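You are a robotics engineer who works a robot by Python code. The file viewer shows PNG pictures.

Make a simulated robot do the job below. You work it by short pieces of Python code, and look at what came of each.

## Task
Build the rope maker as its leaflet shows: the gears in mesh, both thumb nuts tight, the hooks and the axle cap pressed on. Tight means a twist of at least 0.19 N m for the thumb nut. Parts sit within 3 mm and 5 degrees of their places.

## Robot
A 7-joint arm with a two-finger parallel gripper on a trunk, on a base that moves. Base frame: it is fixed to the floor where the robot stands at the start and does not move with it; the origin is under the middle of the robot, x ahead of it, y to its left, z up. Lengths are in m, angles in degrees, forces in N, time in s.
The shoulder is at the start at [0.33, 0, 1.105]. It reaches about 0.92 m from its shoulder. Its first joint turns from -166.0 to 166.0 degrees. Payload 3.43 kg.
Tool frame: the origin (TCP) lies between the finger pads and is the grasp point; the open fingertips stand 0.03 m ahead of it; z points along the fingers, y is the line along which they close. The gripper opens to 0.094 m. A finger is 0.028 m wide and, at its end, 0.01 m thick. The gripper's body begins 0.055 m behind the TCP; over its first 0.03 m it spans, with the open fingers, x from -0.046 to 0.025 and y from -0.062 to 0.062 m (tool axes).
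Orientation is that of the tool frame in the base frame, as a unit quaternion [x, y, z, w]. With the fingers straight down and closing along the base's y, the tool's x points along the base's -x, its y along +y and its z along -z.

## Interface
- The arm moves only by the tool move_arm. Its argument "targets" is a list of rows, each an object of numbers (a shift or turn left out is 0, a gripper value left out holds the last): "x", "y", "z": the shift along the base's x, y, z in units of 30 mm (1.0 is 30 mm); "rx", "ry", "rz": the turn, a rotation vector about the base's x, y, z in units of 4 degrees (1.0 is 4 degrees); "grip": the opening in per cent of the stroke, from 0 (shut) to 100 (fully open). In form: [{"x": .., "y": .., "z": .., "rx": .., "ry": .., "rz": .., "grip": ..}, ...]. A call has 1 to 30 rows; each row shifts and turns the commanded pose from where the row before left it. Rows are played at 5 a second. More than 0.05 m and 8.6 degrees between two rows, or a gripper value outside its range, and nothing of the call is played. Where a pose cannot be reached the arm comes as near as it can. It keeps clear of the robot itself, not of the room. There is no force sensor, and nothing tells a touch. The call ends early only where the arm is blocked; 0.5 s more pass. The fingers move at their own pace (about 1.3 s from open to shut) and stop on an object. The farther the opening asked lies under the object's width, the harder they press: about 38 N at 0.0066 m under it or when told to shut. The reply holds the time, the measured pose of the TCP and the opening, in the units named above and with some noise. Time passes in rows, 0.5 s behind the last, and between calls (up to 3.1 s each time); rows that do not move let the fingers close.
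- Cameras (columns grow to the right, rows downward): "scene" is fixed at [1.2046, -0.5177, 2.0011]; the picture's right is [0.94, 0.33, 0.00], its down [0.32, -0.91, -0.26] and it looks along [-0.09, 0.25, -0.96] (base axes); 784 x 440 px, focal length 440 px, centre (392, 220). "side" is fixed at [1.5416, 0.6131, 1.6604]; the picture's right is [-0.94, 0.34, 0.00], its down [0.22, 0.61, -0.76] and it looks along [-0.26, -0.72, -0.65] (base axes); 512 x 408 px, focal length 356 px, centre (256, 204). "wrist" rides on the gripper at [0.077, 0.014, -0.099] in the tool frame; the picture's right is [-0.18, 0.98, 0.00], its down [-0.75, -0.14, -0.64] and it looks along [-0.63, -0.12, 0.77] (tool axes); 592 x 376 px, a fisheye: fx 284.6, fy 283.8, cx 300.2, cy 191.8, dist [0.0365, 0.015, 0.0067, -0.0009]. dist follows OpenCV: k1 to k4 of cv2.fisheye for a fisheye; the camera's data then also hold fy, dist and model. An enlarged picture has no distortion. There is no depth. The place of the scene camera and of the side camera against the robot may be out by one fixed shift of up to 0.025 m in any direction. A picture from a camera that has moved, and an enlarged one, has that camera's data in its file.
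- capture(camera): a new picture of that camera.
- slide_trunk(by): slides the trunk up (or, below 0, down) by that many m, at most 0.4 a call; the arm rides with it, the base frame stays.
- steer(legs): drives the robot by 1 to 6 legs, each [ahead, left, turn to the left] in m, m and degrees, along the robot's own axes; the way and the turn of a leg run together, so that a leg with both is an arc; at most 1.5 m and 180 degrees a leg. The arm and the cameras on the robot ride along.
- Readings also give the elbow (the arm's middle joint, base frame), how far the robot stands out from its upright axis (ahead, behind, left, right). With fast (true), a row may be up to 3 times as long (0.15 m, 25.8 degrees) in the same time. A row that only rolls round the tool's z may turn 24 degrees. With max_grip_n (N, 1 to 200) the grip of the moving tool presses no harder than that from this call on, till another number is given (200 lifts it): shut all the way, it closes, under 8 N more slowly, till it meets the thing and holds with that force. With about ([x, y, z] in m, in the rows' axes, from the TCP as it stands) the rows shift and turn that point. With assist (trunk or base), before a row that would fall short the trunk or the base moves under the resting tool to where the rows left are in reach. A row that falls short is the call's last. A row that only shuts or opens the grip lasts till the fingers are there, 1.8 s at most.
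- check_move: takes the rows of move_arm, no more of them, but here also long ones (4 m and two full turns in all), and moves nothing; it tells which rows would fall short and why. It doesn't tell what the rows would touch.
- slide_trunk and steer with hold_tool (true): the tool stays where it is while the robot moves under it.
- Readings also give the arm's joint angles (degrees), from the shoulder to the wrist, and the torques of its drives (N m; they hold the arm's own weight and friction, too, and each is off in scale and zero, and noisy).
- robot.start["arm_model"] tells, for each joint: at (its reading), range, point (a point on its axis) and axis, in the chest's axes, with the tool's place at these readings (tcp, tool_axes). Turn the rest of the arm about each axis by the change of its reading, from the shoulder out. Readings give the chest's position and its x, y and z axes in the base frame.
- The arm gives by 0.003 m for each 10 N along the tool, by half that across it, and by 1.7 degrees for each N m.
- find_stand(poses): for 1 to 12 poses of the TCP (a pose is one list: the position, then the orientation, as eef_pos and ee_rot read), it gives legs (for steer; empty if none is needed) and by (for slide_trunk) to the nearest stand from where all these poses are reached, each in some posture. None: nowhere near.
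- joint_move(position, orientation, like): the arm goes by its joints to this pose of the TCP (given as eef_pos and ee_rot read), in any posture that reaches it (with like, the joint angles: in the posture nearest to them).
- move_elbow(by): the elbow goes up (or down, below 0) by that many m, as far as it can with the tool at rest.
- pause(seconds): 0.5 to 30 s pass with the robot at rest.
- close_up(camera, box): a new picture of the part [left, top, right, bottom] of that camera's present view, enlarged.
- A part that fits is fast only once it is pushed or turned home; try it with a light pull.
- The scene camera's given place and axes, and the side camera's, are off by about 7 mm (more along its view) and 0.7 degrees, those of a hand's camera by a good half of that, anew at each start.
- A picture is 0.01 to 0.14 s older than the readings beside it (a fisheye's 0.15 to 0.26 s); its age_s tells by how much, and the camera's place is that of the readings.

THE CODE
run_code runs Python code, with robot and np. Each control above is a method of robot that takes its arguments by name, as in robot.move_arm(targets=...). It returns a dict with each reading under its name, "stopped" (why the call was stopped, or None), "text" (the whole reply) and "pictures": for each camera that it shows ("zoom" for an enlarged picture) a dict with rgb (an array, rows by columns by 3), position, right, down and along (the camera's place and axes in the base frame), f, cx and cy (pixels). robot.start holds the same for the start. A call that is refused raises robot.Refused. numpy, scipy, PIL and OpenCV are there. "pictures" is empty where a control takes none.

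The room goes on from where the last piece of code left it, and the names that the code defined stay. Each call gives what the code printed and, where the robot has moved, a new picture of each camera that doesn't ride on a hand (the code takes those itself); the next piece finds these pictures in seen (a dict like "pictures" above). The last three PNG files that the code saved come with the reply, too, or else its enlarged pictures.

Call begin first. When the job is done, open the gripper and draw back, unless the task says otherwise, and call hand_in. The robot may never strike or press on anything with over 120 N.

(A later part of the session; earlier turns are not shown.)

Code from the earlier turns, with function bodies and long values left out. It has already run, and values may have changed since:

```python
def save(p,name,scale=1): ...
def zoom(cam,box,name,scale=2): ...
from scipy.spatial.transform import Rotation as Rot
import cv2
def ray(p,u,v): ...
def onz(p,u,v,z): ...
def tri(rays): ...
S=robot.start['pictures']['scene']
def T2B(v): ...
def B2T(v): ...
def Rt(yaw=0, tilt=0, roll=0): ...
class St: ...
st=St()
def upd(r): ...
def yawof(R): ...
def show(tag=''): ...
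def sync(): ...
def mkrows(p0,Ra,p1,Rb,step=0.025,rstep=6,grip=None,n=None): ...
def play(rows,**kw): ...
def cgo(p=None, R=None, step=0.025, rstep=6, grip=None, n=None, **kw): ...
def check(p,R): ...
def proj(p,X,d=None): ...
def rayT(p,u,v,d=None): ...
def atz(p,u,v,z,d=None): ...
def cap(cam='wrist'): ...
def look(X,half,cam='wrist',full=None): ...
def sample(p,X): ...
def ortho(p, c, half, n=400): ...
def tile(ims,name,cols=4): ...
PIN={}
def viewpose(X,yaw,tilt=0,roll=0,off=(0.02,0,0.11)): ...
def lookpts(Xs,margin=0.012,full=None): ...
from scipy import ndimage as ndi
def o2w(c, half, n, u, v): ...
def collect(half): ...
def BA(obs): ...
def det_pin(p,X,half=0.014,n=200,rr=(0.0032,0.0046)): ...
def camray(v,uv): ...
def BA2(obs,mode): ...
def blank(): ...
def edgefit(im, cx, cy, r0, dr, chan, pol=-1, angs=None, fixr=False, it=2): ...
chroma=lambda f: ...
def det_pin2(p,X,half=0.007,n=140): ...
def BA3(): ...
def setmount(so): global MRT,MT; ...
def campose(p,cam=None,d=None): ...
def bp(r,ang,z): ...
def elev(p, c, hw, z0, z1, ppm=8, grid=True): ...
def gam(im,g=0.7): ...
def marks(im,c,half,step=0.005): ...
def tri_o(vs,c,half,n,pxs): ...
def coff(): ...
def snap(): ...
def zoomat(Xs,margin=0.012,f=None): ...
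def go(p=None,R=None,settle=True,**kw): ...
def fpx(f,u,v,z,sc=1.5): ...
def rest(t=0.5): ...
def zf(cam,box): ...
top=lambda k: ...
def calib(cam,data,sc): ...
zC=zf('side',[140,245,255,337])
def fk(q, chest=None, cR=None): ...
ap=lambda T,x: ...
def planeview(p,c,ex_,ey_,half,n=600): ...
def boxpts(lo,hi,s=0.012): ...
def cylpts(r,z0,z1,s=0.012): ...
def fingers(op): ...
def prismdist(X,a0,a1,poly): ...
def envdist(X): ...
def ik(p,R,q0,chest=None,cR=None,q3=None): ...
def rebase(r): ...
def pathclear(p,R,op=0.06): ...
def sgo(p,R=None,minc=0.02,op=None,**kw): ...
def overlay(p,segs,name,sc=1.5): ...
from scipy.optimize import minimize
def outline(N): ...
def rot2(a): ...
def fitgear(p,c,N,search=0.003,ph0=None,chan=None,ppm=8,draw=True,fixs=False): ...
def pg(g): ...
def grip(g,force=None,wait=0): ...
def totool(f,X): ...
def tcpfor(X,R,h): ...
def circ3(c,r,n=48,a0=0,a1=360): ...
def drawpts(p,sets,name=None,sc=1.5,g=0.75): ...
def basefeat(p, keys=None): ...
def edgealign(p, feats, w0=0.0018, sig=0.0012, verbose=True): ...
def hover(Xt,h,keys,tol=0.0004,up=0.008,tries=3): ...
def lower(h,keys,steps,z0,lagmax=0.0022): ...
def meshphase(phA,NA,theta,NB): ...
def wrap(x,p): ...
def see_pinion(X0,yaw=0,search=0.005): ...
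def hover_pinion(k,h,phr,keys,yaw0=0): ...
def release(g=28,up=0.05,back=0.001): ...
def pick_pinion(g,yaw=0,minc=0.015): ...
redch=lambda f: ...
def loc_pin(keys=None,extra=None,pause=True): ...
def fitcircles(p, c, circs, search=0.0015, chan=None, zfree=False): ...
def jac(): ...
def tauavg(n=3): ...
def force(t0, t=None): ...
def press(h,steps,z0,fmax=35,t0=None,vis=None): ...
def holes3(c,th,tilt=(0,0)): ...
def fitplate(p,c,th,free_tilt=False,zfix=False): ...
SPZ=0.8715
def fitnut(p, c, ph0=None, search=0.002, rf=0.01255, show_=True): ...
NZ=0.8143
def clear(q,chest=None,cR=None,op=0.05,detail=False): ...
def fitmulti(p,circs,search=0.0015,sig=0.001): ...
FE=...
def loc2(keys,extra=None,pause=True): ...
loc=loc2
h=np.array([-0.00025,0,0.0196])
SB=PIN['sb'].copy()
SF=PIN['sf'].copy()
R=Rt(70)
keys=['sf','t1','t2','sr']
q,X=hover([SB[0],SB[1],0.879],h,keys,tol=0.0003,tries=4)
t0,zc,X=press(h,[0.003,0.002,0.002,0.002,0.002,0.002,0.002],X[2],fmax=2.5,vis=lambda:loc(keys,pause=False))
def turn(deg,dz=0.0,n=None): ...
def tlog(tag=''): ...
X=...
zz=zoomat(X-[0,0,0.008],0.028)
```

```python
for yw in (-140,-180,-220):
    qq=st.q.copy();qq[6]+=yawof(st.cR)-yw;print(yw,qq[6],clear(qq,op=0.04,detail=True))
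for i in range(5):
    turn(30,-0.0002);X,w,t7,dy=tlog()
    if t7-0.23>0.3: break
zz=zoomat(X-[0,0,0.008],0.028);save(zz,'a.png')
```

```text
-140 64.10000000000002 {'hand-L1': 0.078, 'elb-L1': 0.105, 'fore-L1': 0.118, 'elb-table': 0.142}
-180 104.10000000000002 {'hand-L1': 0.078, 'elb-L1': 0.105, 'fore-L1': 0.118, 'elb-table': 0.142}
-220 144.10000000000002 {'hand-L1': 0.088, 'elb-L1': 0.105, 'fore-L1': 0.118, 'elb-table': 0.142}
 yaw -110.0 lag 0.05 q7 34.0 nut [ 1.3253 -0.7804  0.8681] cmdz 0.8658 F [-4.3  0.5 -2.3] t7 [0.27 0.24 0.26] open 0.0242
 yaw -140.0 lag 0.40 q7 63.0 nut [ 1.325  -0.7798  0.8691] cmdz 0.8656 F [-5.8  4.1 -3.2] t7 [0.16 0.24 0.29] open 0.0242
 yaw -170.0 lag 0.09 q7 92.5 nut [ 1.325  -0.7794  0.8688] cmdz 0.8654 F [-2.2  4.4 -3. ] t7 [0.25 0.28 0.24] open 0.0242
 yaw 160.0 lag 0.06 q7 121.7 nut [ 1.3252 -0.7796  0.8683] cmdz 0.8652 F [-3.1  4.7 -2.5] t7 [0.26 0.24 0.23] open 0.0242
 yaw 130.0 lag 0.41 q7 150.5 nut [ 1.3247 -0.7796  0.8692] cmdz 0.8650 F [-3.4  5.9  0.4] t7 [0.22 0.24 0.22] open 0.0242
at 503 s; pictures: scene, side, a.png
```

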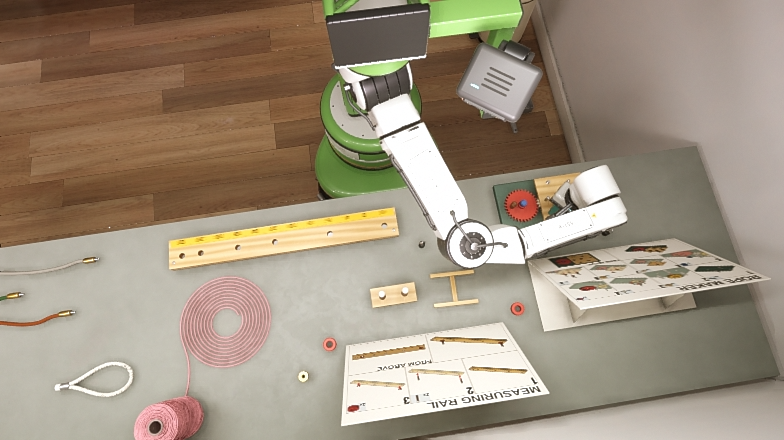

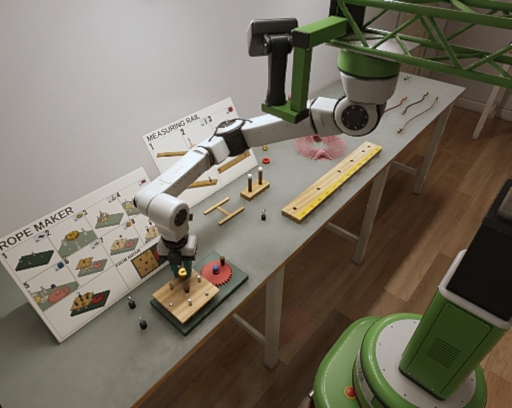

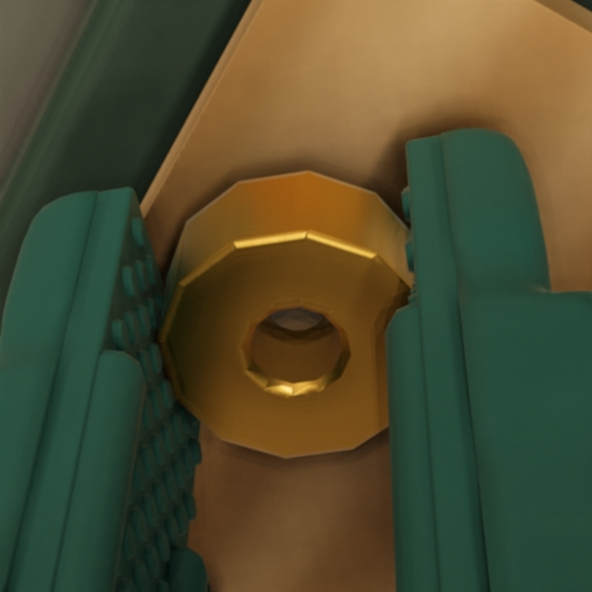

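```python
def unwind(deg,ztop,stud):
    cgo([st.cp[0],st.cp[1],ztop+h[2]-coff()[2]]);grip(40,200,1);st.contact=False
    R=Rot.from_euler('z',deg,degrees=True).as_matrix()@st.cR;n=int(np.ceil(deg/15))
    play([dict(rz=deg/n/4)]*n);st.cR=R
def nutz(stud,keys,zg):
    q=loc(keys);f=st.full;zz=zoomat(np.r_[stud[:2],zg-0.004],0.022)
    c,ph,im=fitnut(zz,np.r_[stud[:2],zg],yawof(st.cR)%30,0.0015,0.0121);o=campose(zz)[0]
    d=(c-o)[:2];t=((stud[:2]-o[:2])@d)/(d@d);X=o+(c-o)*t
    print('nut top z %.4f'%X[2],'side offset %.2f'%(np.linalg.norm(X[:2]-stud[:2])*1000),'flats vs hand %.1f'%wrap(ph-yawof(f['tR']),30),'tcp-stud',np.round((f['tp']-stud)[:2]*1000,2),'tcp z %.4f'%f['tp'][2]);return X[2],ph,im,f
unwind(300,0.868,SB);show();print(st.elbow)
zt,ph,im,f=nutz(SB,keys,0.868);tile([im],'a.png')
```

```text
t 508.6 p [ 1.3255 -0.7795  0.8902] yaw 70.37 z-ax [ 0.0037 -0.0016 -1.    ] open 0.0373 q [ -19.8   82.3 -109.2   83.3  -96.    70.  -145. ] stopped None
[ 1.0358 -0.8846  1.2061]
model shift mm [ 0.25 -0.39 -0.51] {'sf': 0.45, 't1': 0.26, 't2': 0.34, 'sr': 0.33}
nut [ 1.325  -0.7796  0.868 ] ph 10.0 score 0.68
nut top z 0.8680 side offset 0.43 flats vs hand -0.2 tcp-stud [-0.11  0.55] tcp z 0.8894
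at 509 s; pictures: scene, side, a.png
```

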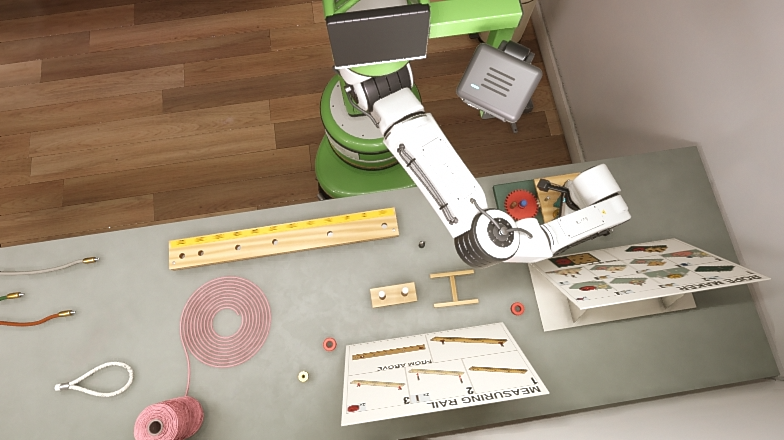

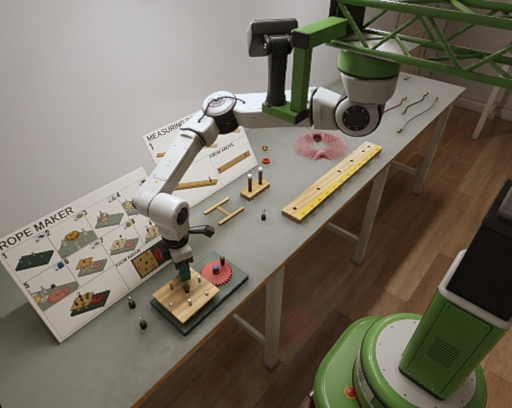

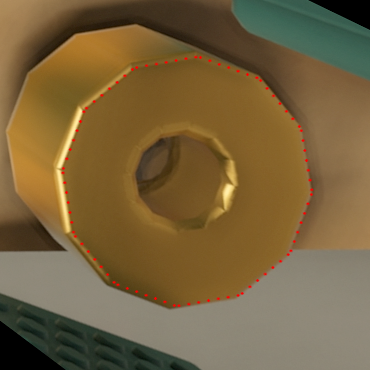

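```python
T7F=0.24
def stroke(stud,f,zt,total=300,step=30,lim=0.15):
    e=np.r_[stud[:2],zt+h[2]]-f['tp'];cgo(st.cp+e);zneutral=st.cp[2]
    grip(0,200,2);st.contact=True;cgo(st.cp-[0,0,0.0008]);done=0;log_=[];hit=False
    while done<total-1e-6:
        turn(step,-0.00125*step/360);done+=step;t7=st.tau[6]
        if t7-T7F>0.08: t7=tauavg(2)[6]
        log_.append((round(float(t7-T7F),2),round(float(wrap(yawof(st.R)-yawof(st.cR),360)),1),round(st.open*1000,1)))
        if t7-T7F>lim: hit=True;break
    print('turned',done,log_,'q7',st.q[6]);return done,hit,zneutral-0.00125*done/360
def unwind(deg,zcmd):
    cgo([st.cp[0],st.cp[1],zcmd]);grip(40,200,1);st.contact=False
    R=Rot.from_euler('z',deg,degrees=True).as_matrix()@st.cR;n=int(np.ceil(deg/15))
    play([dict(rz=deg/n/4)]*n);st.cR=R
for i in range(2):
    done,hit,zn=stroke(SB,f,zt)
    if hit: break
    unwind(done,zn);zt,ph,im,f=nutz(SB,keys,zt-0.001);print(st.elbow,st.q)
tile([im],'a.png')
```

```text
turned 300 [(0.02, 0.2, 24.7), (-0.02, 0.3, 24.7), (0.04, 0.0, 24.7), (-0.05, 0.2, 24.7), (-0.04, 0.2, 24.7), (0.0, 0.4, 24.7), (-0.02, 0.2, 24.7), (-0.08, 0.1, 24.7), (-0.02, 0.1, 24.7), (0.0, 0.0, 24.7)] q7 150.5
model shift mm [-0.87 -0.42 -0.85] {'sf': 0.41, 't1': 0.25, 't2': 0.33, 'sr': 0.32}
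nut [ 1.3252 -0.7792  0.867 ] ph 10.6 score 0.71
nut top z 0.8669 side offset 0.94 flats vs hand 0.4 tcp-stud [ 1.18 -0.05] tcp z 0.8877
[ 1.0386 -0.8867  1.2142] [ -20.1   82.5 -109.6   82.8  -95.5   69.8 -145.1]
turned 300 [(-0.04, 0.2, 24.7), (0.05, 0.3, 24.7), (-0.07, 0.5, 24.7), (-0.06, 0.3, 24.7), (0.02, 0.7, 24.7), (0.04, 0.5, 24.7), (-0.03, 0.1, 24.7), (-0.08, 0.2, 24.7), (-0.02, 0.4, 24.7), (0.02, 0.4, 24.7)] q7 150.3
model shift mm [-0.34 -1.01 -0.85] {'sf': 0.4, 't1': 0.28, 't2': 0.33, 'sr': 0.32}
nut [ 1.3252 -0.7791  0.8659] ph 11.0 score 0.71
nut top z 0.8658 side offset 1.03 flats vs hand 0.8 tcp-stud [-0.43  0.23] tcp z 0.8859
[ 1.0309 -0.8905  1.2098] [ -19.6   81.7 -109.2   83.   -96.4   69.9 -145. ]
at 549 s; pictures: scene, side, a.png
```

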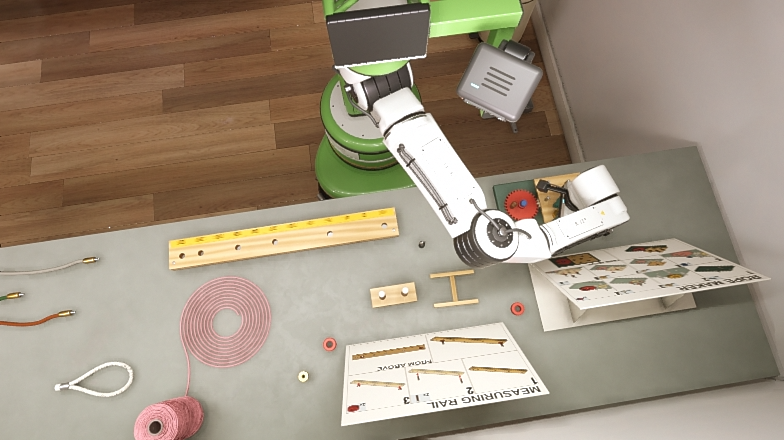

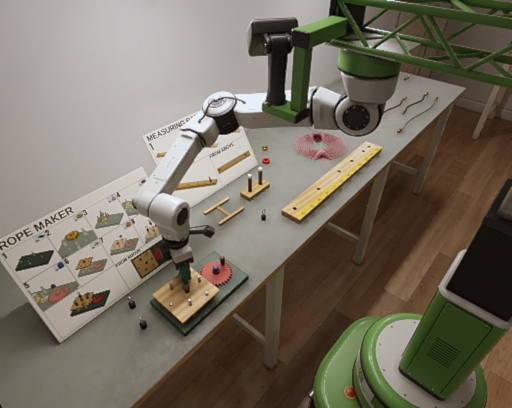

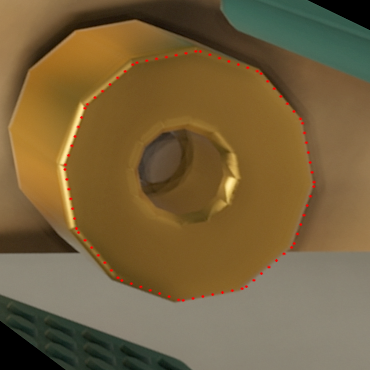

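```python
zC2=zf('side',[140,245,255,337])
def shiftat(a,b,u,v,r=22):
    A=cv2.cvtColor(a['rgb'],cv2.COLOR_RGB2GRAY).astype(np.float32);B=cv2.cvtColor(b['rgb'],cv2.COLOR_RGB2GRAY).astype(np.float32)
    m=cv2.matchTemplate(B[max(v-r-14,0):v+r+14,max(u-r-14,0):u+r+14],A[v-r:v+r,u-r:u+r],cv2.TM_CCOEFF_NORMED);j,i=np.unravel_index(m.argmax(),m.shape)
    sub=lambda a_,b_,c_:(a_-c_)/(2*(a_-2*b_+c_))
    du=i+sub(*m[j,i-1:i+2])+max(u-r-14,0)-(u-r);dv=j+sub(*m[j-1:j+2,i])+max(v-r-14,0)-(v-r)
    return np.round((atz(a,u+du,v+dv,0.819)-atz(a,u,v,0.819))[:2]*1000,2),round(float(m.max()),2)
def basemoved():
    z2=zf('side',[140,245,255,337])
    for u,v in [(330,32),(480,138),(48,254),(198,385)]:
        try: print('corner',(u,v),shiftat(zC,z2,u,v,16))
        except Exception as e: print('corner',u,v,'n/a')
    return z2
z2=basemoved();save(z2,'a.png',1.5)
```

```text
corner (330, 32) (array([-0.  , -0.18]), 0.95)
corner (480, 138) (array([ 0.07, -0.04]), 1.0)
corner (48, 254) (array([ 0.03, -0.06]), 0.97)
corner (198, 385) (array([0.9 , 2.12]), 0.8)
at 549 s; pictures: a.png
```

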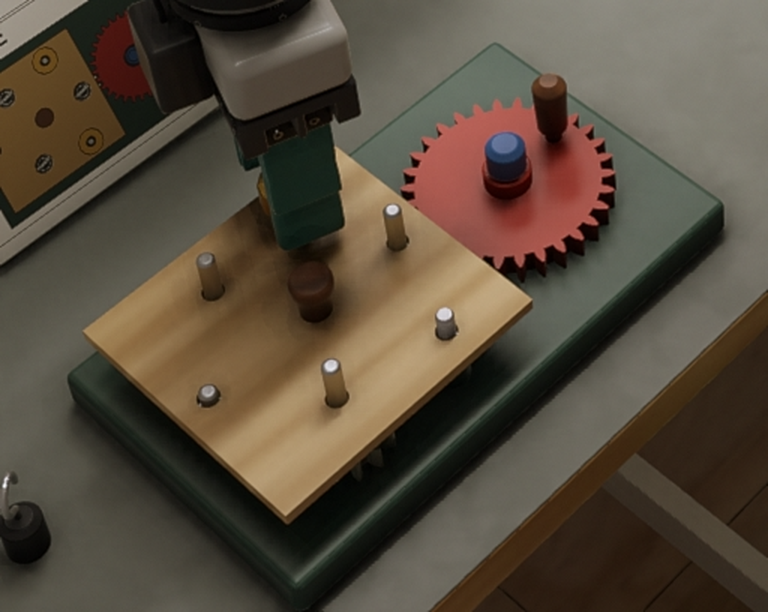

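```python
T7F=0.225
for i in range(3):
    done,hit,zn=stroke(SB,f,zt,step=15,lim=0.10)
    if hit: break
    unwind(done,zn);zt,ph,im,f=nutz(SB,keys,zt-0.001)
print(hit,done)
if hit:
    X,w,t7,dy=tlog();zz=zoomat(X-[0,0,0.008],0.028);save(zz,'a.png')
else: tile([im],'a.png')
```

```text
turned 300 [(0.02, 0.2, 24.5), (0.05, 0.3, 24.5), (-0.01, 0.4, 24.5), (-0.02, 0.4, 24.5), (0.02, 0.3, 24.5), (0.01, 0.4, 24.5), (0.04, 0.1, 24.5), (-0.02, 0.3, 24.5), (-0.07, 0.4, 24.5), (0.01, 0.1, 24.5), (0.06, -0.0, 24.5), (0.01, 0.3, 24.5), (0.02, 0.2, 24.5), (0.06, 0.1, 24.5), (0.02, 0.4, 24.5), (-0.02, 0.2, 24.5), (0.02, 0.2, 24.5), (-0.02, 0.4, 24.5), (0.02, 0.1, 24.5), (0.01, 0.3, 24.5)] q7 150.8
model shift mm [-0.44 -0.5  -1.7 ] {'sf': 0.45, 't1': 0.32, 't2': 0.33, 'sr': 0.34}
nut [ 1.3249 -0.7796  0.8648] ph 10.7 score 0.72
nut top z 0.8646 side offset 0.38 flats vs hand 0.6 tcp-stud [ 0.07 -0.12] tcp z 0.8854
turned 300 [(0.01, 0.1, 24.5), (-0.05, 0.2, 24.5), (0.04, 0.3, 24.5), (-0.04, 0.3, 24.5), (0.01, 0.2, 24.5), (-0.04, 0.2, 24.5), (0.05, 0.3, 24.5), (0.06, 0.2, 24.5), (0.02, 0.3, 24.5), (-0.07, 0.1, 24.5), (-0.01, 0.1, 24.5), (-0.04, 0.5, 24.5), (0.06, 0.1, 24.5), (-0.02, 0.2, 24.5), (0.06, 0.3, 24.5), (0.06, 0.6, 24.5), (0.09, 0.3, 24.5), (0.08, 0.0, 24.5), (0.07, 0.4, 24.5), (0.07, 0.2, 24.6)] q7 150.5
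model shift mm [-1.48 -0.79 -2.09] {'sf': 0.24, 't1': 0.31, 't2': 0.34, 'sr': 0.32}
nut [ 1.3258 -0.7791  0.8636] ph 14.0 score 0.74
nut top z 0.8641 side offset 1.29 flats vs hand 3.8 tcp-stud [1.33 0.94] tcp z 0.8847
turned 15 [(0.16, 0.7, 24.3)] q7 -130.7
True 15
 yaw 55.0 lag 0.70 q7 -130.7 nut [ 1.324  -0.7802  0.8655] cmdz 0.8575 F [-0.7 -4.9 -3.5] t7 [0.36 0.3  0.29] open 0.0243
at 608 s; pictures: scene, side, a.png
```

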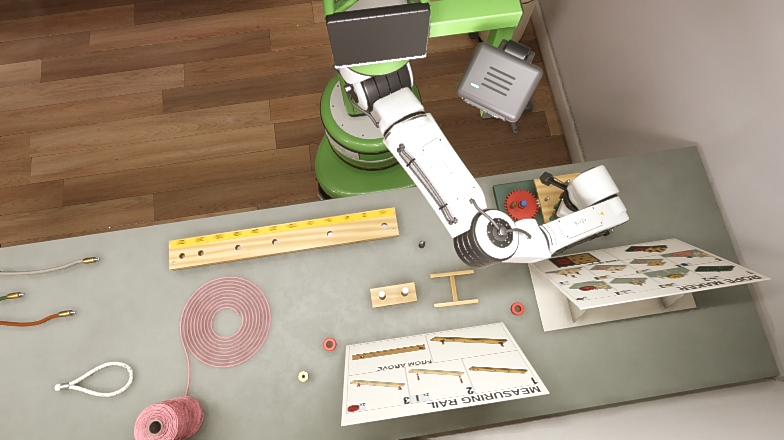

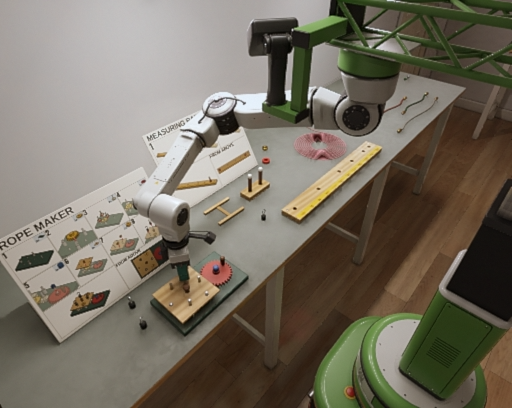

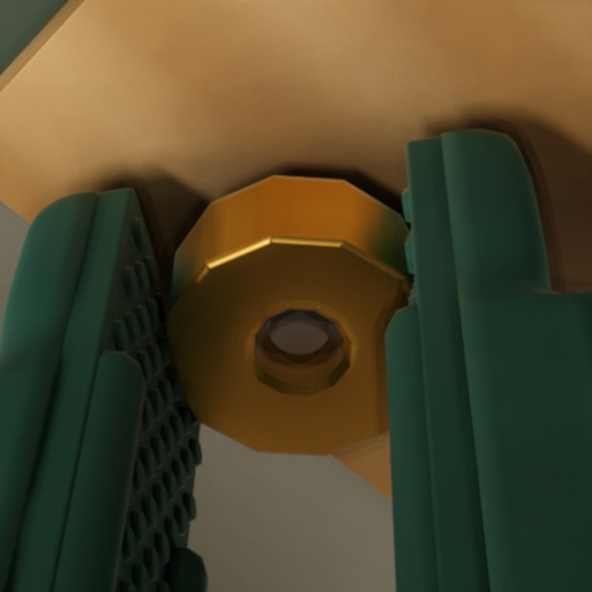

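```python
def meas(n=4,tag=''):
    t7=[st.tau[6]];tt=[]
    for i in range(n): upd(robot.pause(seconds=0.5));t7.append(st.tau[6]);tt.append(st.tau)
    f=snap();X=f['tp']+f['tR']@h;zz=zoomat(X-[0,0,0.004],0.022)
    import io,contextlib
    with contextlib.redirect_stdout(io.StringIO()): c,ph,im=fitnut(zz,X,None,0.001,0.0121)
    print(tag,'yaw %.1f lag %.2f'%(yawof(st.cR),wrap(yawof(f['tR'])-yawof(st.cR),360)),'t7',np.round(np.array(t7)-T7F,2),'mean %.3f'%(np.mean(t7)-T7F),'nut ph %.1f rel %.1f'%(ph,wrap(ph-yawof(f['tR']),30)),'open',st.open,'F',np.round(force(t0,np.mean(tt,0))[:3],1),'tcp',f['tp'])
    return im,ph,np.mean(t7)-T7F
ims=[meas()[0]]
for i in range(5):
    turn(4,n=2);ims.append(meas()[0])
tile(ims,'a.png',3);basemoved();
```

```text
yaw 55.0 lag 0.70 t7 [0.06 0.14 0.07 0.01 0.16] mean 0.093 nut ph 12.7 rel -13.0 open 0.0243 F [-1.2 -4.5 -3.2] tcp [ 1.3238 -0.7801  0.8851]
 yaw 51.0 lag 0.68 t7 [0.24 0.11 0.11 0.1  0.18] mean 0.143 nut ph 8.8 rel -12.9 open 0.0243 F [-1.5 -4.  -1.4] tcp [ 1.3234 -0.7792  0.8855]
 yaw 47.0 lag 0.79 t7 [0.24 0.18 0.06 0.12 0.11] mean 0.143 nut ph 5.9 rel -11.9 open 0.0243 F [-1.1 -4.  -3.3] tcp [ 1.3231 -0.7792  0.8856]
 yaw 43.0 lag 0.23 t7 [0.18 0.12 0.14 0.12 0.08] mean 0.129 nut ph 4.3 rel -9.0 open 0.0242 F [-4.1 -3.8 -0.5] tcp [ 1.3237 -0.78    0.8852]
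 yaw 39.0 lag 0.81 t7 [0.22 0.16 0.12 0.05 0.04] mean 0.119 nut ph 2.6 rel -7.2 open 0.0246 F [-3.3 -4.1 -2.7] tcp [ 1.3239 -0.7798  0.8857]
 yaw 35.0 lag 0.63 t7 [ 0.1   0.08  0.14 -0.01  0.05] mean 0.073 nut ph 27.7 rel -7.9 open 0.0245 F [-3.9 -4.  -0.4] tcp [ 1.3244 -0.7798  0.885 ]
corner (330, 32) (array([-0.47,  4.61]), 0.7)
corner (480, 138) (array([-0.01, -0.12]), 0.99)
corner (48, 254) (array([-0.22, -0.36]), 0.95)
corner (198, 385) (array([0.84, 1.74]), 0.8)
at 624 s; pictures: scene, side, a.png
```

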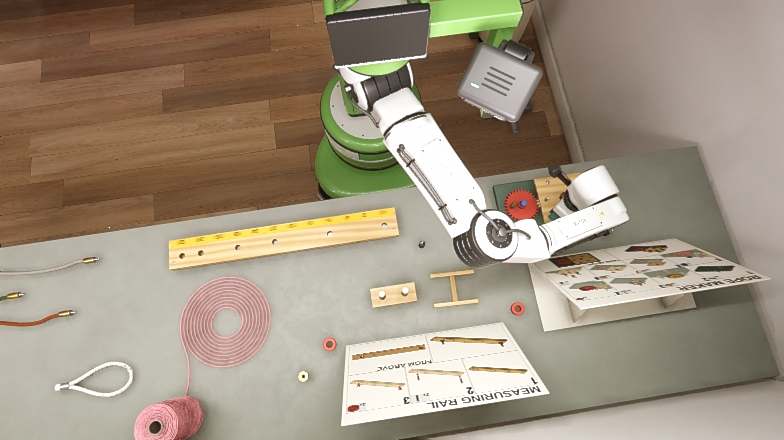

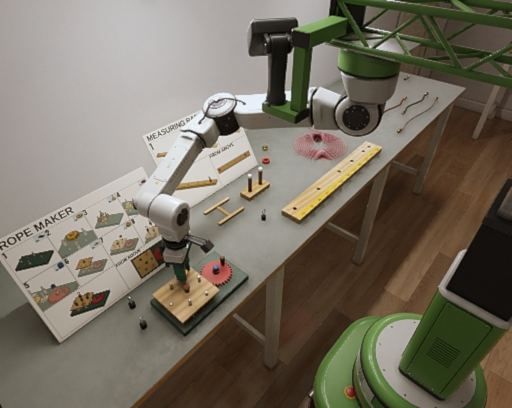

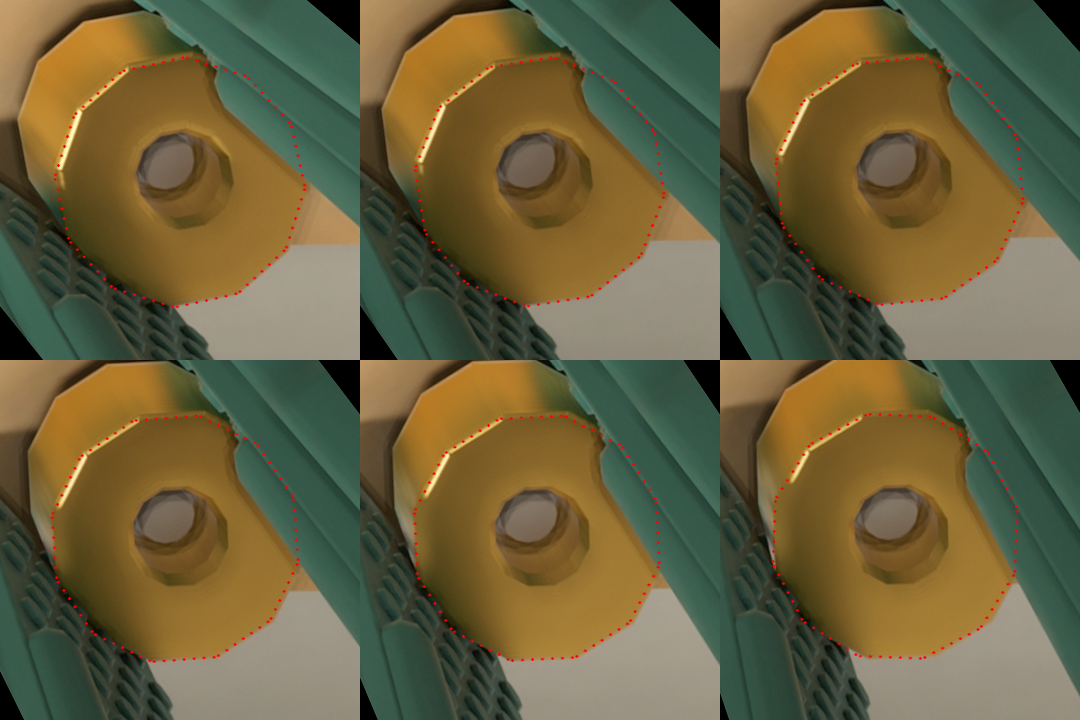

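```python
ims=[];php=27.7
for i in range(6):
    turn(12,n=2);im,ph,m=meas(2);print('   nut turned %.1f'%(-wrap(ph-php+6,30)+6));php=ph;ims.append(im)
    if m>0.4: break
tile(ims,'a.png',3);z2=basemoved()
```

```text
yaw 23.0 lag 0.70 t7 [0.24 0.16 0.18] mean 0.195 nut ph 8.3 rel 14.6 open 0.0244 F [-5.  -2.6 -0.5] tcp [ 1.324  -0.7801  0.8859]
   nut turned 19.4
 yaw 11.0 lag 0.54 t7 [0.32 0.19 0.1 ] mean 0.202 nut ph 19.3 rel 7.7 open 0.0245 F [-4.1 -0.5 -0.1] tcp [ 1.3236 -0.7802  0.8851]
   nut turned 19.0
 yaw -1.0 lag 0.49 t7 [0.16 0.12 0.06] mean 0.112 nut ph 13.8 rel 14.3 open 0.0249 F [-3.8 -1.6  0.5] tcp [ 1.3243 -0.7819  0.8854]
   nut turned 5.5
 yaw -13.0 lag 0.48 t7 [0.1  0.16 0.12] mean 0.122 nut ph 0.7 rel 13.2 open 0.0243 F [-4.2  1.5 -2.2] tcp [ 1.3241 -0.7822  0.8849]
   nut turned 13.0
 yaw -25.0 lag 0.37 t7 [0.24 0.12 0.11] mean 0.158 nut ph 12.0 rel 6.6 open 0.0246 F [-4.1  1.4 -1. ] tcp [ 1.324 -0.782  0.885]
   nut turned 18.7
 yaw -37.0 lag 0.63 t7 [0.22 0.19 0.14] mean 0.185 nut ph 11.7 rel -12.0 open 0.0241 F [-4.   1.6 -1.3] tcp [ 1.3229 -0.7814  0.8848]
   nut turned 0.4
corner (330, 32) (array([-0.29, -0.28]), 0.93)
corner (480, 138) (array([ 0.03, -0.07]), 0.99)
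corner (48, 254) (array([-0.25, -0.4 ]), 0.95)
corner (198, 385) (array([0.78, 1.71]), 0.79)
at 634 s; pictures: scene, side, a.png
```

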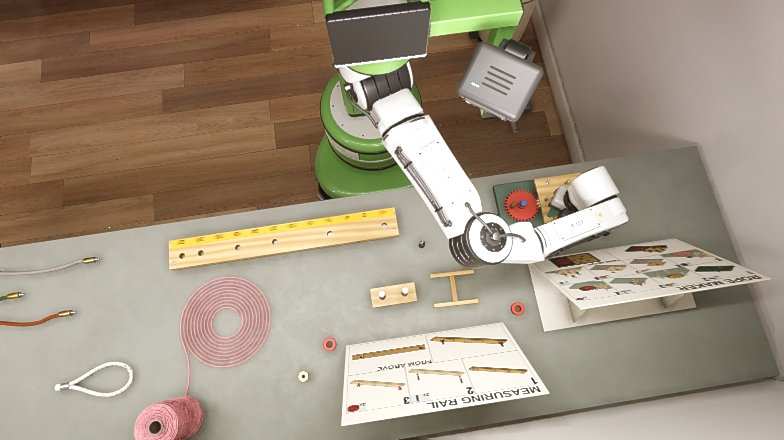

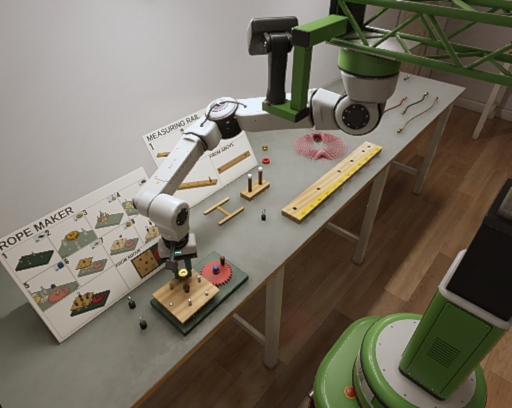

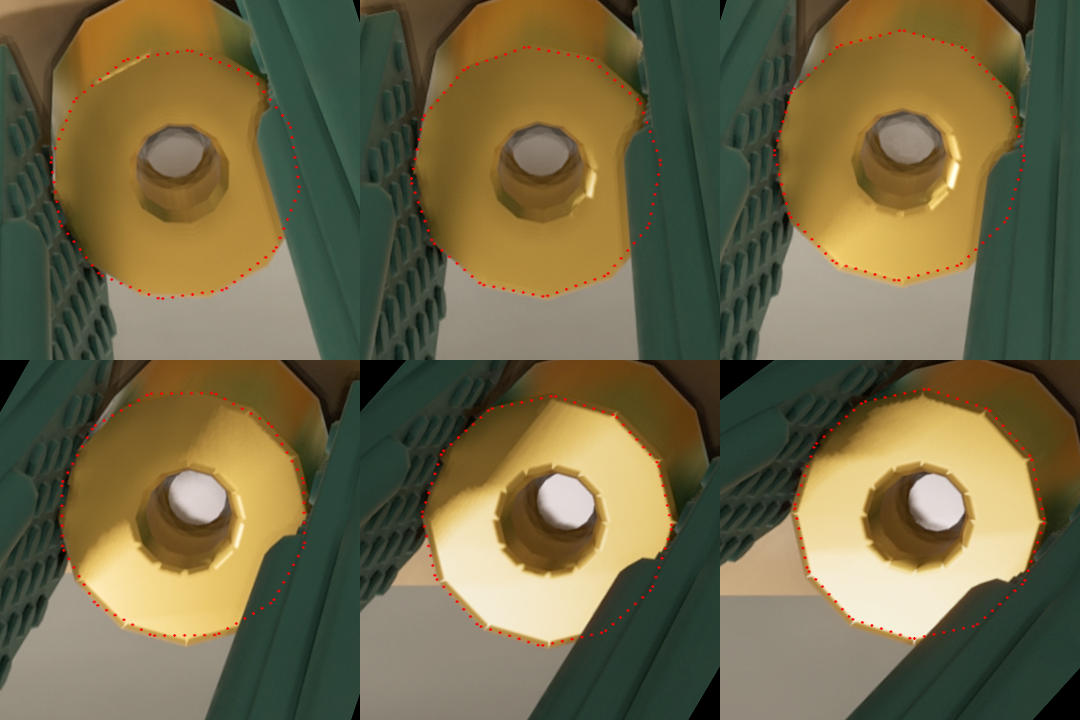

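```python
cgo(st.cp+[0.0007,-0.0002,0])
def burst(deg,n):
    R=Rot.from_euler('z',-deg,degrees=True).as_matrix()@st.cR
    play([dict(rz=-deg/n/4)]*n);st.cR=R
    print('burst %d: t7 %.2f lag %.2f q7 %.1f'%(deg,st.tau[6]-T7F,wrap(yawof(st.R)-yawof(st.cR),360),st.q[6]),st.open);return st.tau[6]-T7F
tt=[burst(20,1) for i in range(8)];print(np.mean(tt))
unwind(160,st.cp[2]+0.0008);f=rest();zz=zoomat(np.r_[SB[:2],0.86],0.022);c,phA,imA=fitnut(zz,np.r_[SB[:2],0.864],None,0.002,0.0121);print(f['meas']-SB)
grip(0,200,2);st.contact=True
tt=[burst(20,1) for i in range(6)];print(np.mean(tt))
unwind(120,st.cp[2]);f=rest();zz=zoomat(np.r_[SB[:2],0.86],0.022);c,phB,imB=fitnut(zz,np.r_[SB[:2],0.864],None,0.002,0.0121)
tile([imA,imB],'a.png');z2=basemoved()
```

```text
burst 20: t7 0.20 lag 0.68 q7 -19.6 0.0249
burst 20: t7 0.18 lag 0.35 q7 0.7 0.0243
burst 20: t7 0.30 lag 0.92 q7 19.8 0.0248
burst 20: t7 0.24 lag 0.72 q7 39.9 0.0243
burst 20: t7 0.33 lag 0.35 q7 59.8 0.0246
burst 20: t7 0.15 lag 0.34 q7 79.2 0.0246
burst 20: t7 0.17 lag -0.05 q7 98.9 0.0244
burst 20: t7 0.12 lag 0.22 q7 118.7 0.0245
0.21125
nut [ 1.3259 -0.7792  0.864 ] ph 1.4 score 0.59
[-0.001  -0.0017  0.0248]
burst 20: t7 0.18 lag 0.78 q7 -19.5 0.0247
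burst 20: t7 0.28 lag 0.50 q7 0.5 0.0243
burst 20: t7 0.28 lag 0.78 q7 20.1 0.0245
burst 20: t7 0.18 lag 0.49 q7 40.0 0.0244
burst 20: t7 0.31 lag 0.71 q7 59.9 0.0244
burst 20: t7 0.10 lag 0.34 q7 79.5 0.0247
0.22
nut [ 1.3265 -0.7784  0.864 ] ph 28.9 score 0.67
corner (330, 32) (array([-0.32, -0.31]), 0.92)
corner (480, 138) (array([ 0.03, -0.08]), 0.99)
corner (48, 254) (array([-0.29, -0.48]), 0.95)
corner (198, 385) (array([0.75, 1.66]), 0.79)
at 653 s; pictures: scene, side, a.png
```

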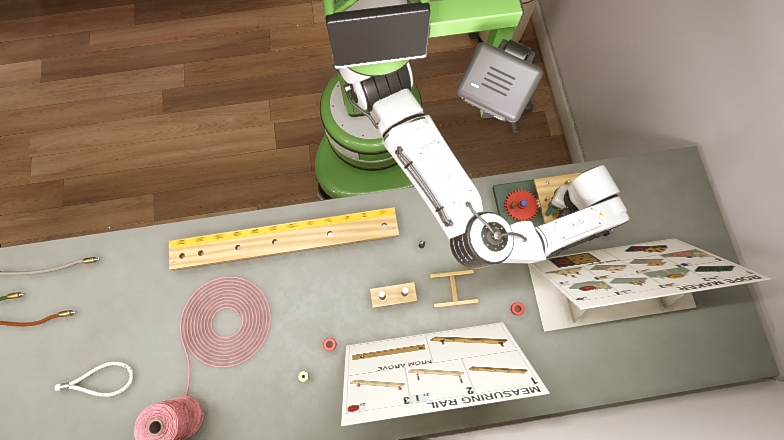

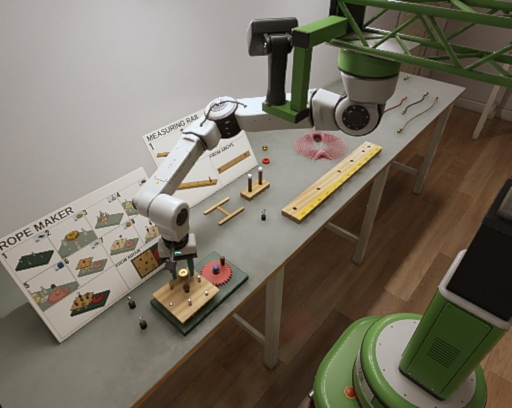

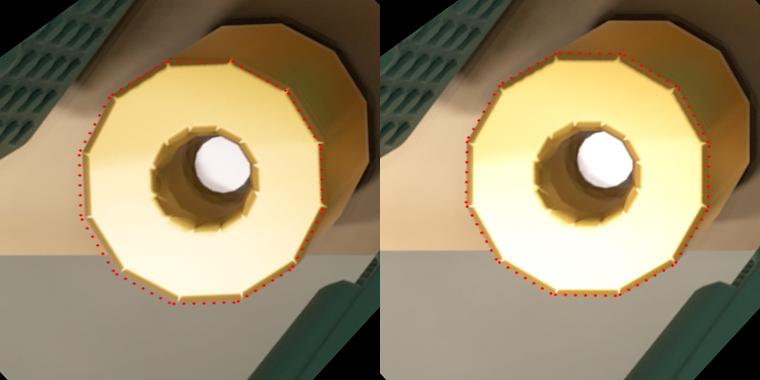

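```python
cgo(st.cp+[0,0,0.06],step=0.012);upd(robot.pause(seconds=0.5));sync();st.offs=[];st.lastkey=None;st.cR=Rt(yawof(st.R));snap()
sgo([1.25,-0.76,0.98],Rt(-20));rest();print(st.elbow)
if st.elbow[2]<1.25: upd(robot.move_elbow(by=float(1.30-st.elbow[2])));print(st.elbow)
NUT2=np.array([0.594,-1.094,NZ])
sgo([0.95,-0.82,0.98],Rt(-20));rest();sgo([0.62,-0.92,0.98],Rt(-10));rest();sgo([NUT2[0],NUT2[1],0.96],Rt(-10));rest();sgo([NUT2[0],NUT2[1],0.885]);f=rest();show();print(clear(st.q,op=st.open,detail=True),coff())
q=zoomat(NUT2,0.025);c,ph,im=fitnut(q,NUT2,None,0.005,0.0121);tile([im],'a.png')
```

```text
[ 0.9666 -0.916   1.2516]
Traceback (most recent call last):
  File "code86", line 6, in <module>
    sgo([0.95,-0.82,0.98],Rt(-20));rest();sgo([0.62,-0.92,0.98],Rt(-10));rest();sgo([NUT2[0],NUT2[1],0.96],Rt(-10));rest();sgo([NUT2[0],NUT2[1],0.885]);f=rest();show();print(clear(st.q,op=st.open,detail=True),coff())
                                                                                                                           ~~~^^^^^^^^^^^^^^^^^^^^^^^^^
  File "code33", line 15, in sgo
    if m<minc or e>2: raise RuntimeError(f'clearance {d} q {q} e {e}')
                      ^^^^^^^^^^^^^^^^^^^^^^^^^^^^^^^^^^^^^^^^^^^^^^^^
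RuntimeError: clearance {'hand-L2': 0.052, 'fore-L2': 0.089, 'hand-wall': 0.151, 'elb-table': 0.159} q [  57.5635   79.5725 -105.785    53.1174  -89.9821   70.6689 -172.    ] e 4.5549955718756046
at 666 s; pictures: scene, side
```

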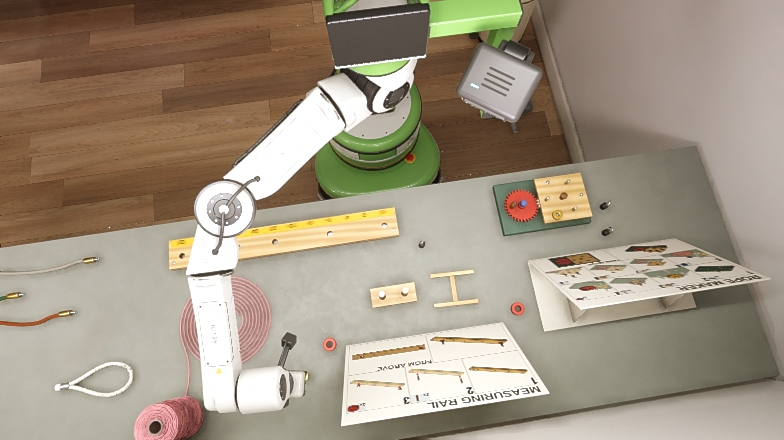

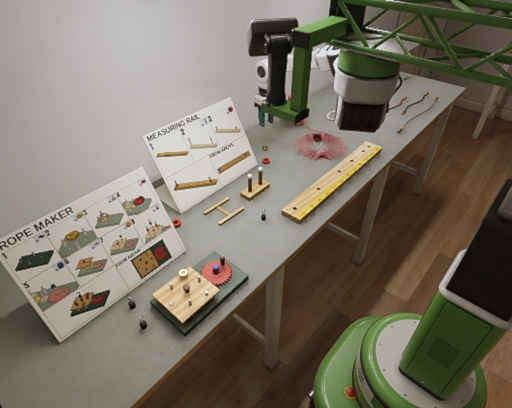

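```python
print('cone',atz(S,178,415,0.82),atz(S,155,428,0.93))
sgo([NUT2[0],NUT2[1],0.96],Rt(-35));sgo([NUT2[0],NUT2[1],0.885]);f=rest();show();print(clear(st.q,op=st.open,detail=True),coff())
q=zoomat(NUT2,0.025);c,ph,im=fitnut(q,NUT2,None,0.005,0.0121);tile([im],'a.png')
```

```text
cone [ 0.277  -1.1387  0.82  ] [ 0.2764 -1.1487  0.93  ]
 t 669.3 p [ 0.5931 -1.0921  0.8861] yaw -35.04 z-ax [-0.0015 -0.0024 -1.    ] open 0.0374 q [  55.7   84.5 -117.1   52.4  -77.3   65.1 -149.9] stopped None
{'hand-L2': 0.049, 'fore-L2': 0.094, 'hand-wall': 0.134, 'fore-wall': 0.165} [-0.0009 -0.0005  0.0001]
nut [ 0.5956 -1.0969  0.8143] ph 1.8 score 0.58
at 669 s; pictures: scene, side, a.png
```

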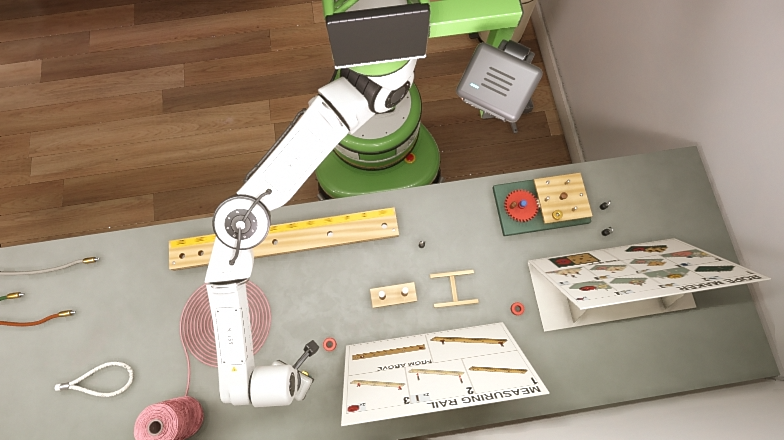

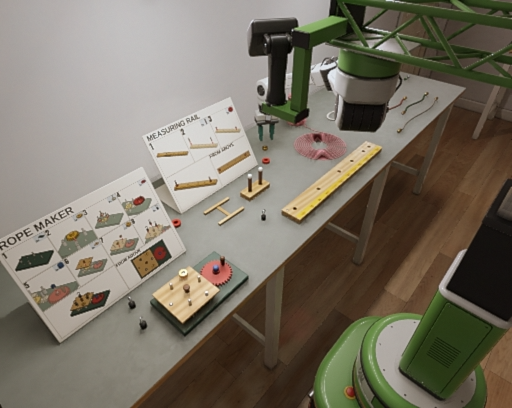

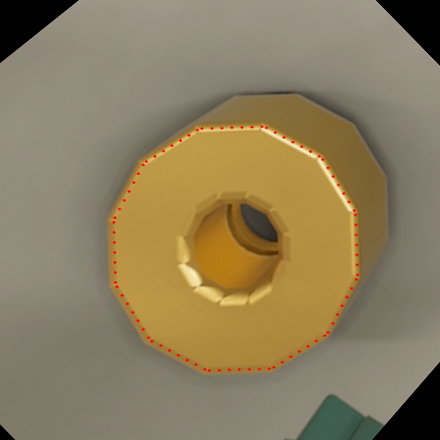

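```python
R=Rt(-28.2);sgo([c[0],c[1],0.8335],R,step=0.012,grip=44);f=rest();q=zoomat(c,0.022);c3,ph3,im3=fitnut(q,c,1.8,0.0015,0.0121);h0=totool(f,c3);print(h0*1000,f['tp'],wrap(ph3-yawof(f['tR']),30))
if np.hypot(*h0[:2])>0.0008:
    cgo(st.cp+np.r_[(c3-f['tp'])[:2],0.004]);cgo(st.cp-[0,0,0.004]);f=rest();q=zoomat(c,0.022);c3,ph3,im3=fitnut(q,c3,1.8,0.0015,0.0121);h0=totool(f,c3);print(h0*1000,f['tp'])
grip(0,200,2);f=rest();q=zoomat(c,0.022);c3,ph3,im4=fitnut(q,c3,1.8,0.001,0.0121);h1=totool(f,c3);print(h1*1000,f['tp'],wrap(ph3-yawof(f['tR']),30),st.open)
h=np.array([(h0[0]+h1[0])/2,0,(h0[2]+h1[2])/2])
cgo(st.cp+[0,0,0.03],step=0.01);sgo([c[0],c[1],0.98]);sgo([0.62,-0.90,0.98]);sgo([0.95,-0.80,0.98],Rt(-20));sgo([1.25,-0.72,0.98],Rt(30));rest();R=Rt(70)
sgo(tcpfor([SF[0],SF[1],0.93],R,h),R);rest();sgo(tcpfor([SF[0],SF[1],0.902],R,h),R,step=0.01);show()
q=loc(['sf','t1','cap','t2']);print(q['tp']+q['tR']@h-SF);tile([im3,im4],'b.png');drawpts(q,[(q['X'],(255,0,0))],'a.png',1.3)
```

```text
nut [ 0.5958 -1.0973  0.8143] ph 1.7 score 0.59
[-0.6661  0.304  19.1567] [ 0.5958 -1.0966  0.8335] -0.08616424143265533
nut [ 0.5952 -1.0969  0.8143] ph 3.5 score 0.61
[-0.3787 -0.3548 19.1559] [ 0.5956 -1.0967  0.8335] 1.702529878447372 0.0246
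 t 688.0 p [ 1.3232 -0.6836  0.9203] yaw 70.26 z-ax [ 0.0035  0.0028 -1.    ] open 0.0246 q [ -25.7   84.3 -107.4   93.8  -97.2   72.9 -128.7] stopped None
model shift mm [0.32 0.23 0.31] {'sf': 0.24, 't1': 0.39, 'cap': 0.47, 't2': 0.06}
[-0.0005 -0.0007  0.0415]
at 688 s; pictures: scene, side, b.png, a.png
```

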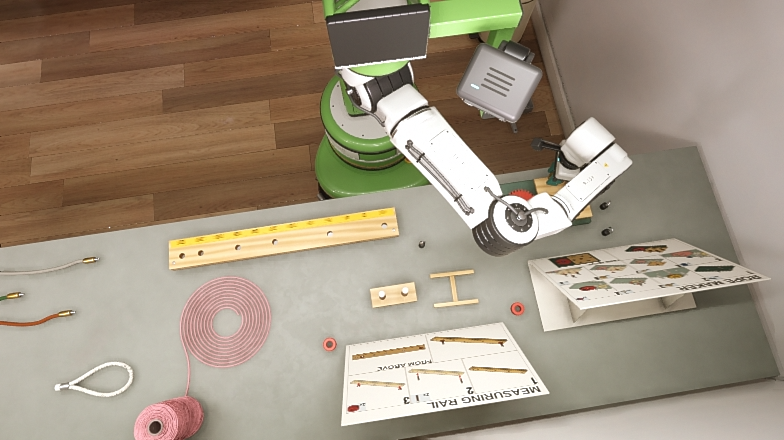

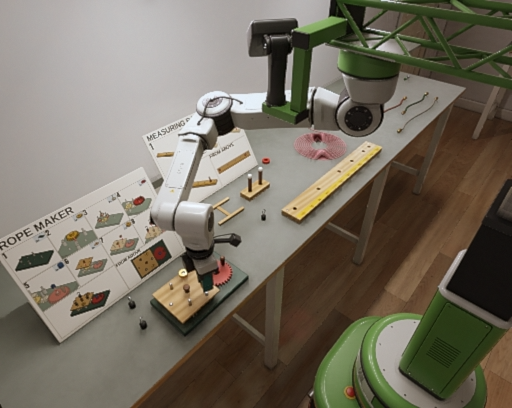

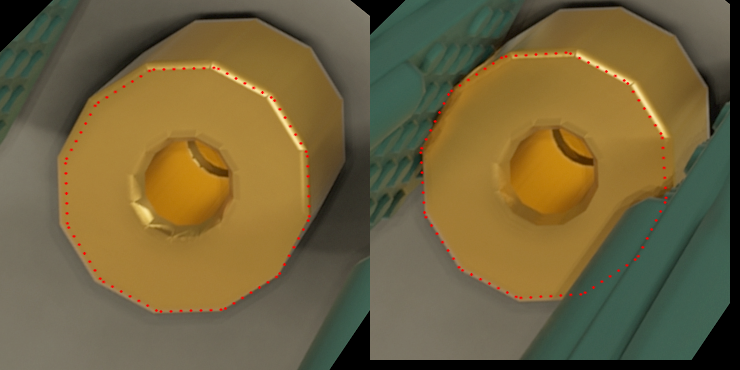

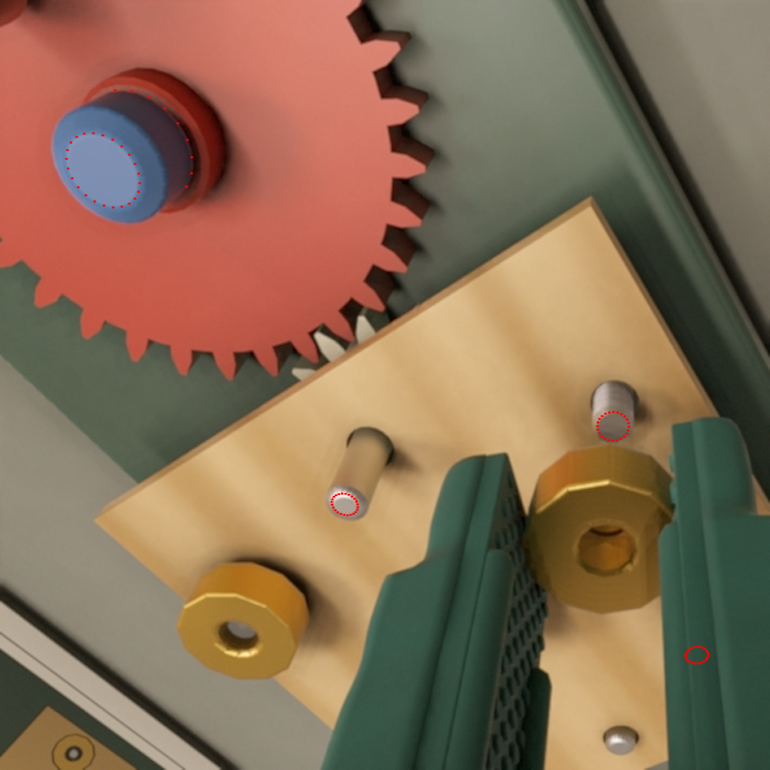

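```python
cgo(st.cp+[0.0005,0.0007,-0.0225],step=0.007)
keys=['t1','cap']
q,X=hover([SF[0],SF[1],0.879],h,keys,tol=0.0006,tries=3)
t0,zc,X=press(h,[0.003,0.003,0.003,0.002,0.002,0.002],X[2],fmax=2.5,vis=lambda:loc(keys,pause=False))
zz=zoomat(X-[0,0,0.008],0.028);save(zz,'a.png',0.8)
```

```text
model shift mm [ 0.32 -0.45 -0.84] {'t1': 0.35, 'cap': 0.4}
part at [ 1.3244 -0.6827  0.8805] err mm [-0.26 -0.26 -1.48] tilt [ 0.06 -0.34  0.27]
model shift mm [-0.11  0.58  0.5 ] {'t1': 0.34, 'cap': 0.4}
cmd z 0.8775 part [ 1.3245 -0.6843  0.8756] lag -1.9 tilt [ 0.11 -0.31  0.2 ] F [-0.2  0.   0.9] M [-0.07 -0.06  0.03] 0.0246
model shift mm [ 0.05 -1.22 -0.57] {'t1': 0.34, 'cap': 0.39}
cmd z 0.8745 part [ 1.3245 -0.6827  0.8746] lag 0.1 tilt [ 0.13 -0.34  0.3 ] F [-0.2  0.5  0.2] M [-0.13 -0.07 -0.01] 0.0246
model shift mm [-0.08 -1.39 -0.96] {'t1': 0.34, 'cap': 0.39}
cmd z 0.8715 part [ 1.3242 -0.6827  0.8715] lag 0.0 tilt [ 0.   -0.29  0.24] F [-0.1 -0.4  1.1] M [-0.09 -0.2  -0.  ] 0.0246
model shift mm [-0.04 -1.41 -1.  ] {'t1': 0.35, 'cap': 0.39}
cmd z 0.8695 part [ 1.3242 -0.6826  0.8716] lag 2.1 tilt [-0.05 -0.28  0.21] F [ 1.   1.8 -3. ] M [-0.03 -0.22 -0.02] 0.0246
at 698 s; pictures: scene, side, a.png
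```

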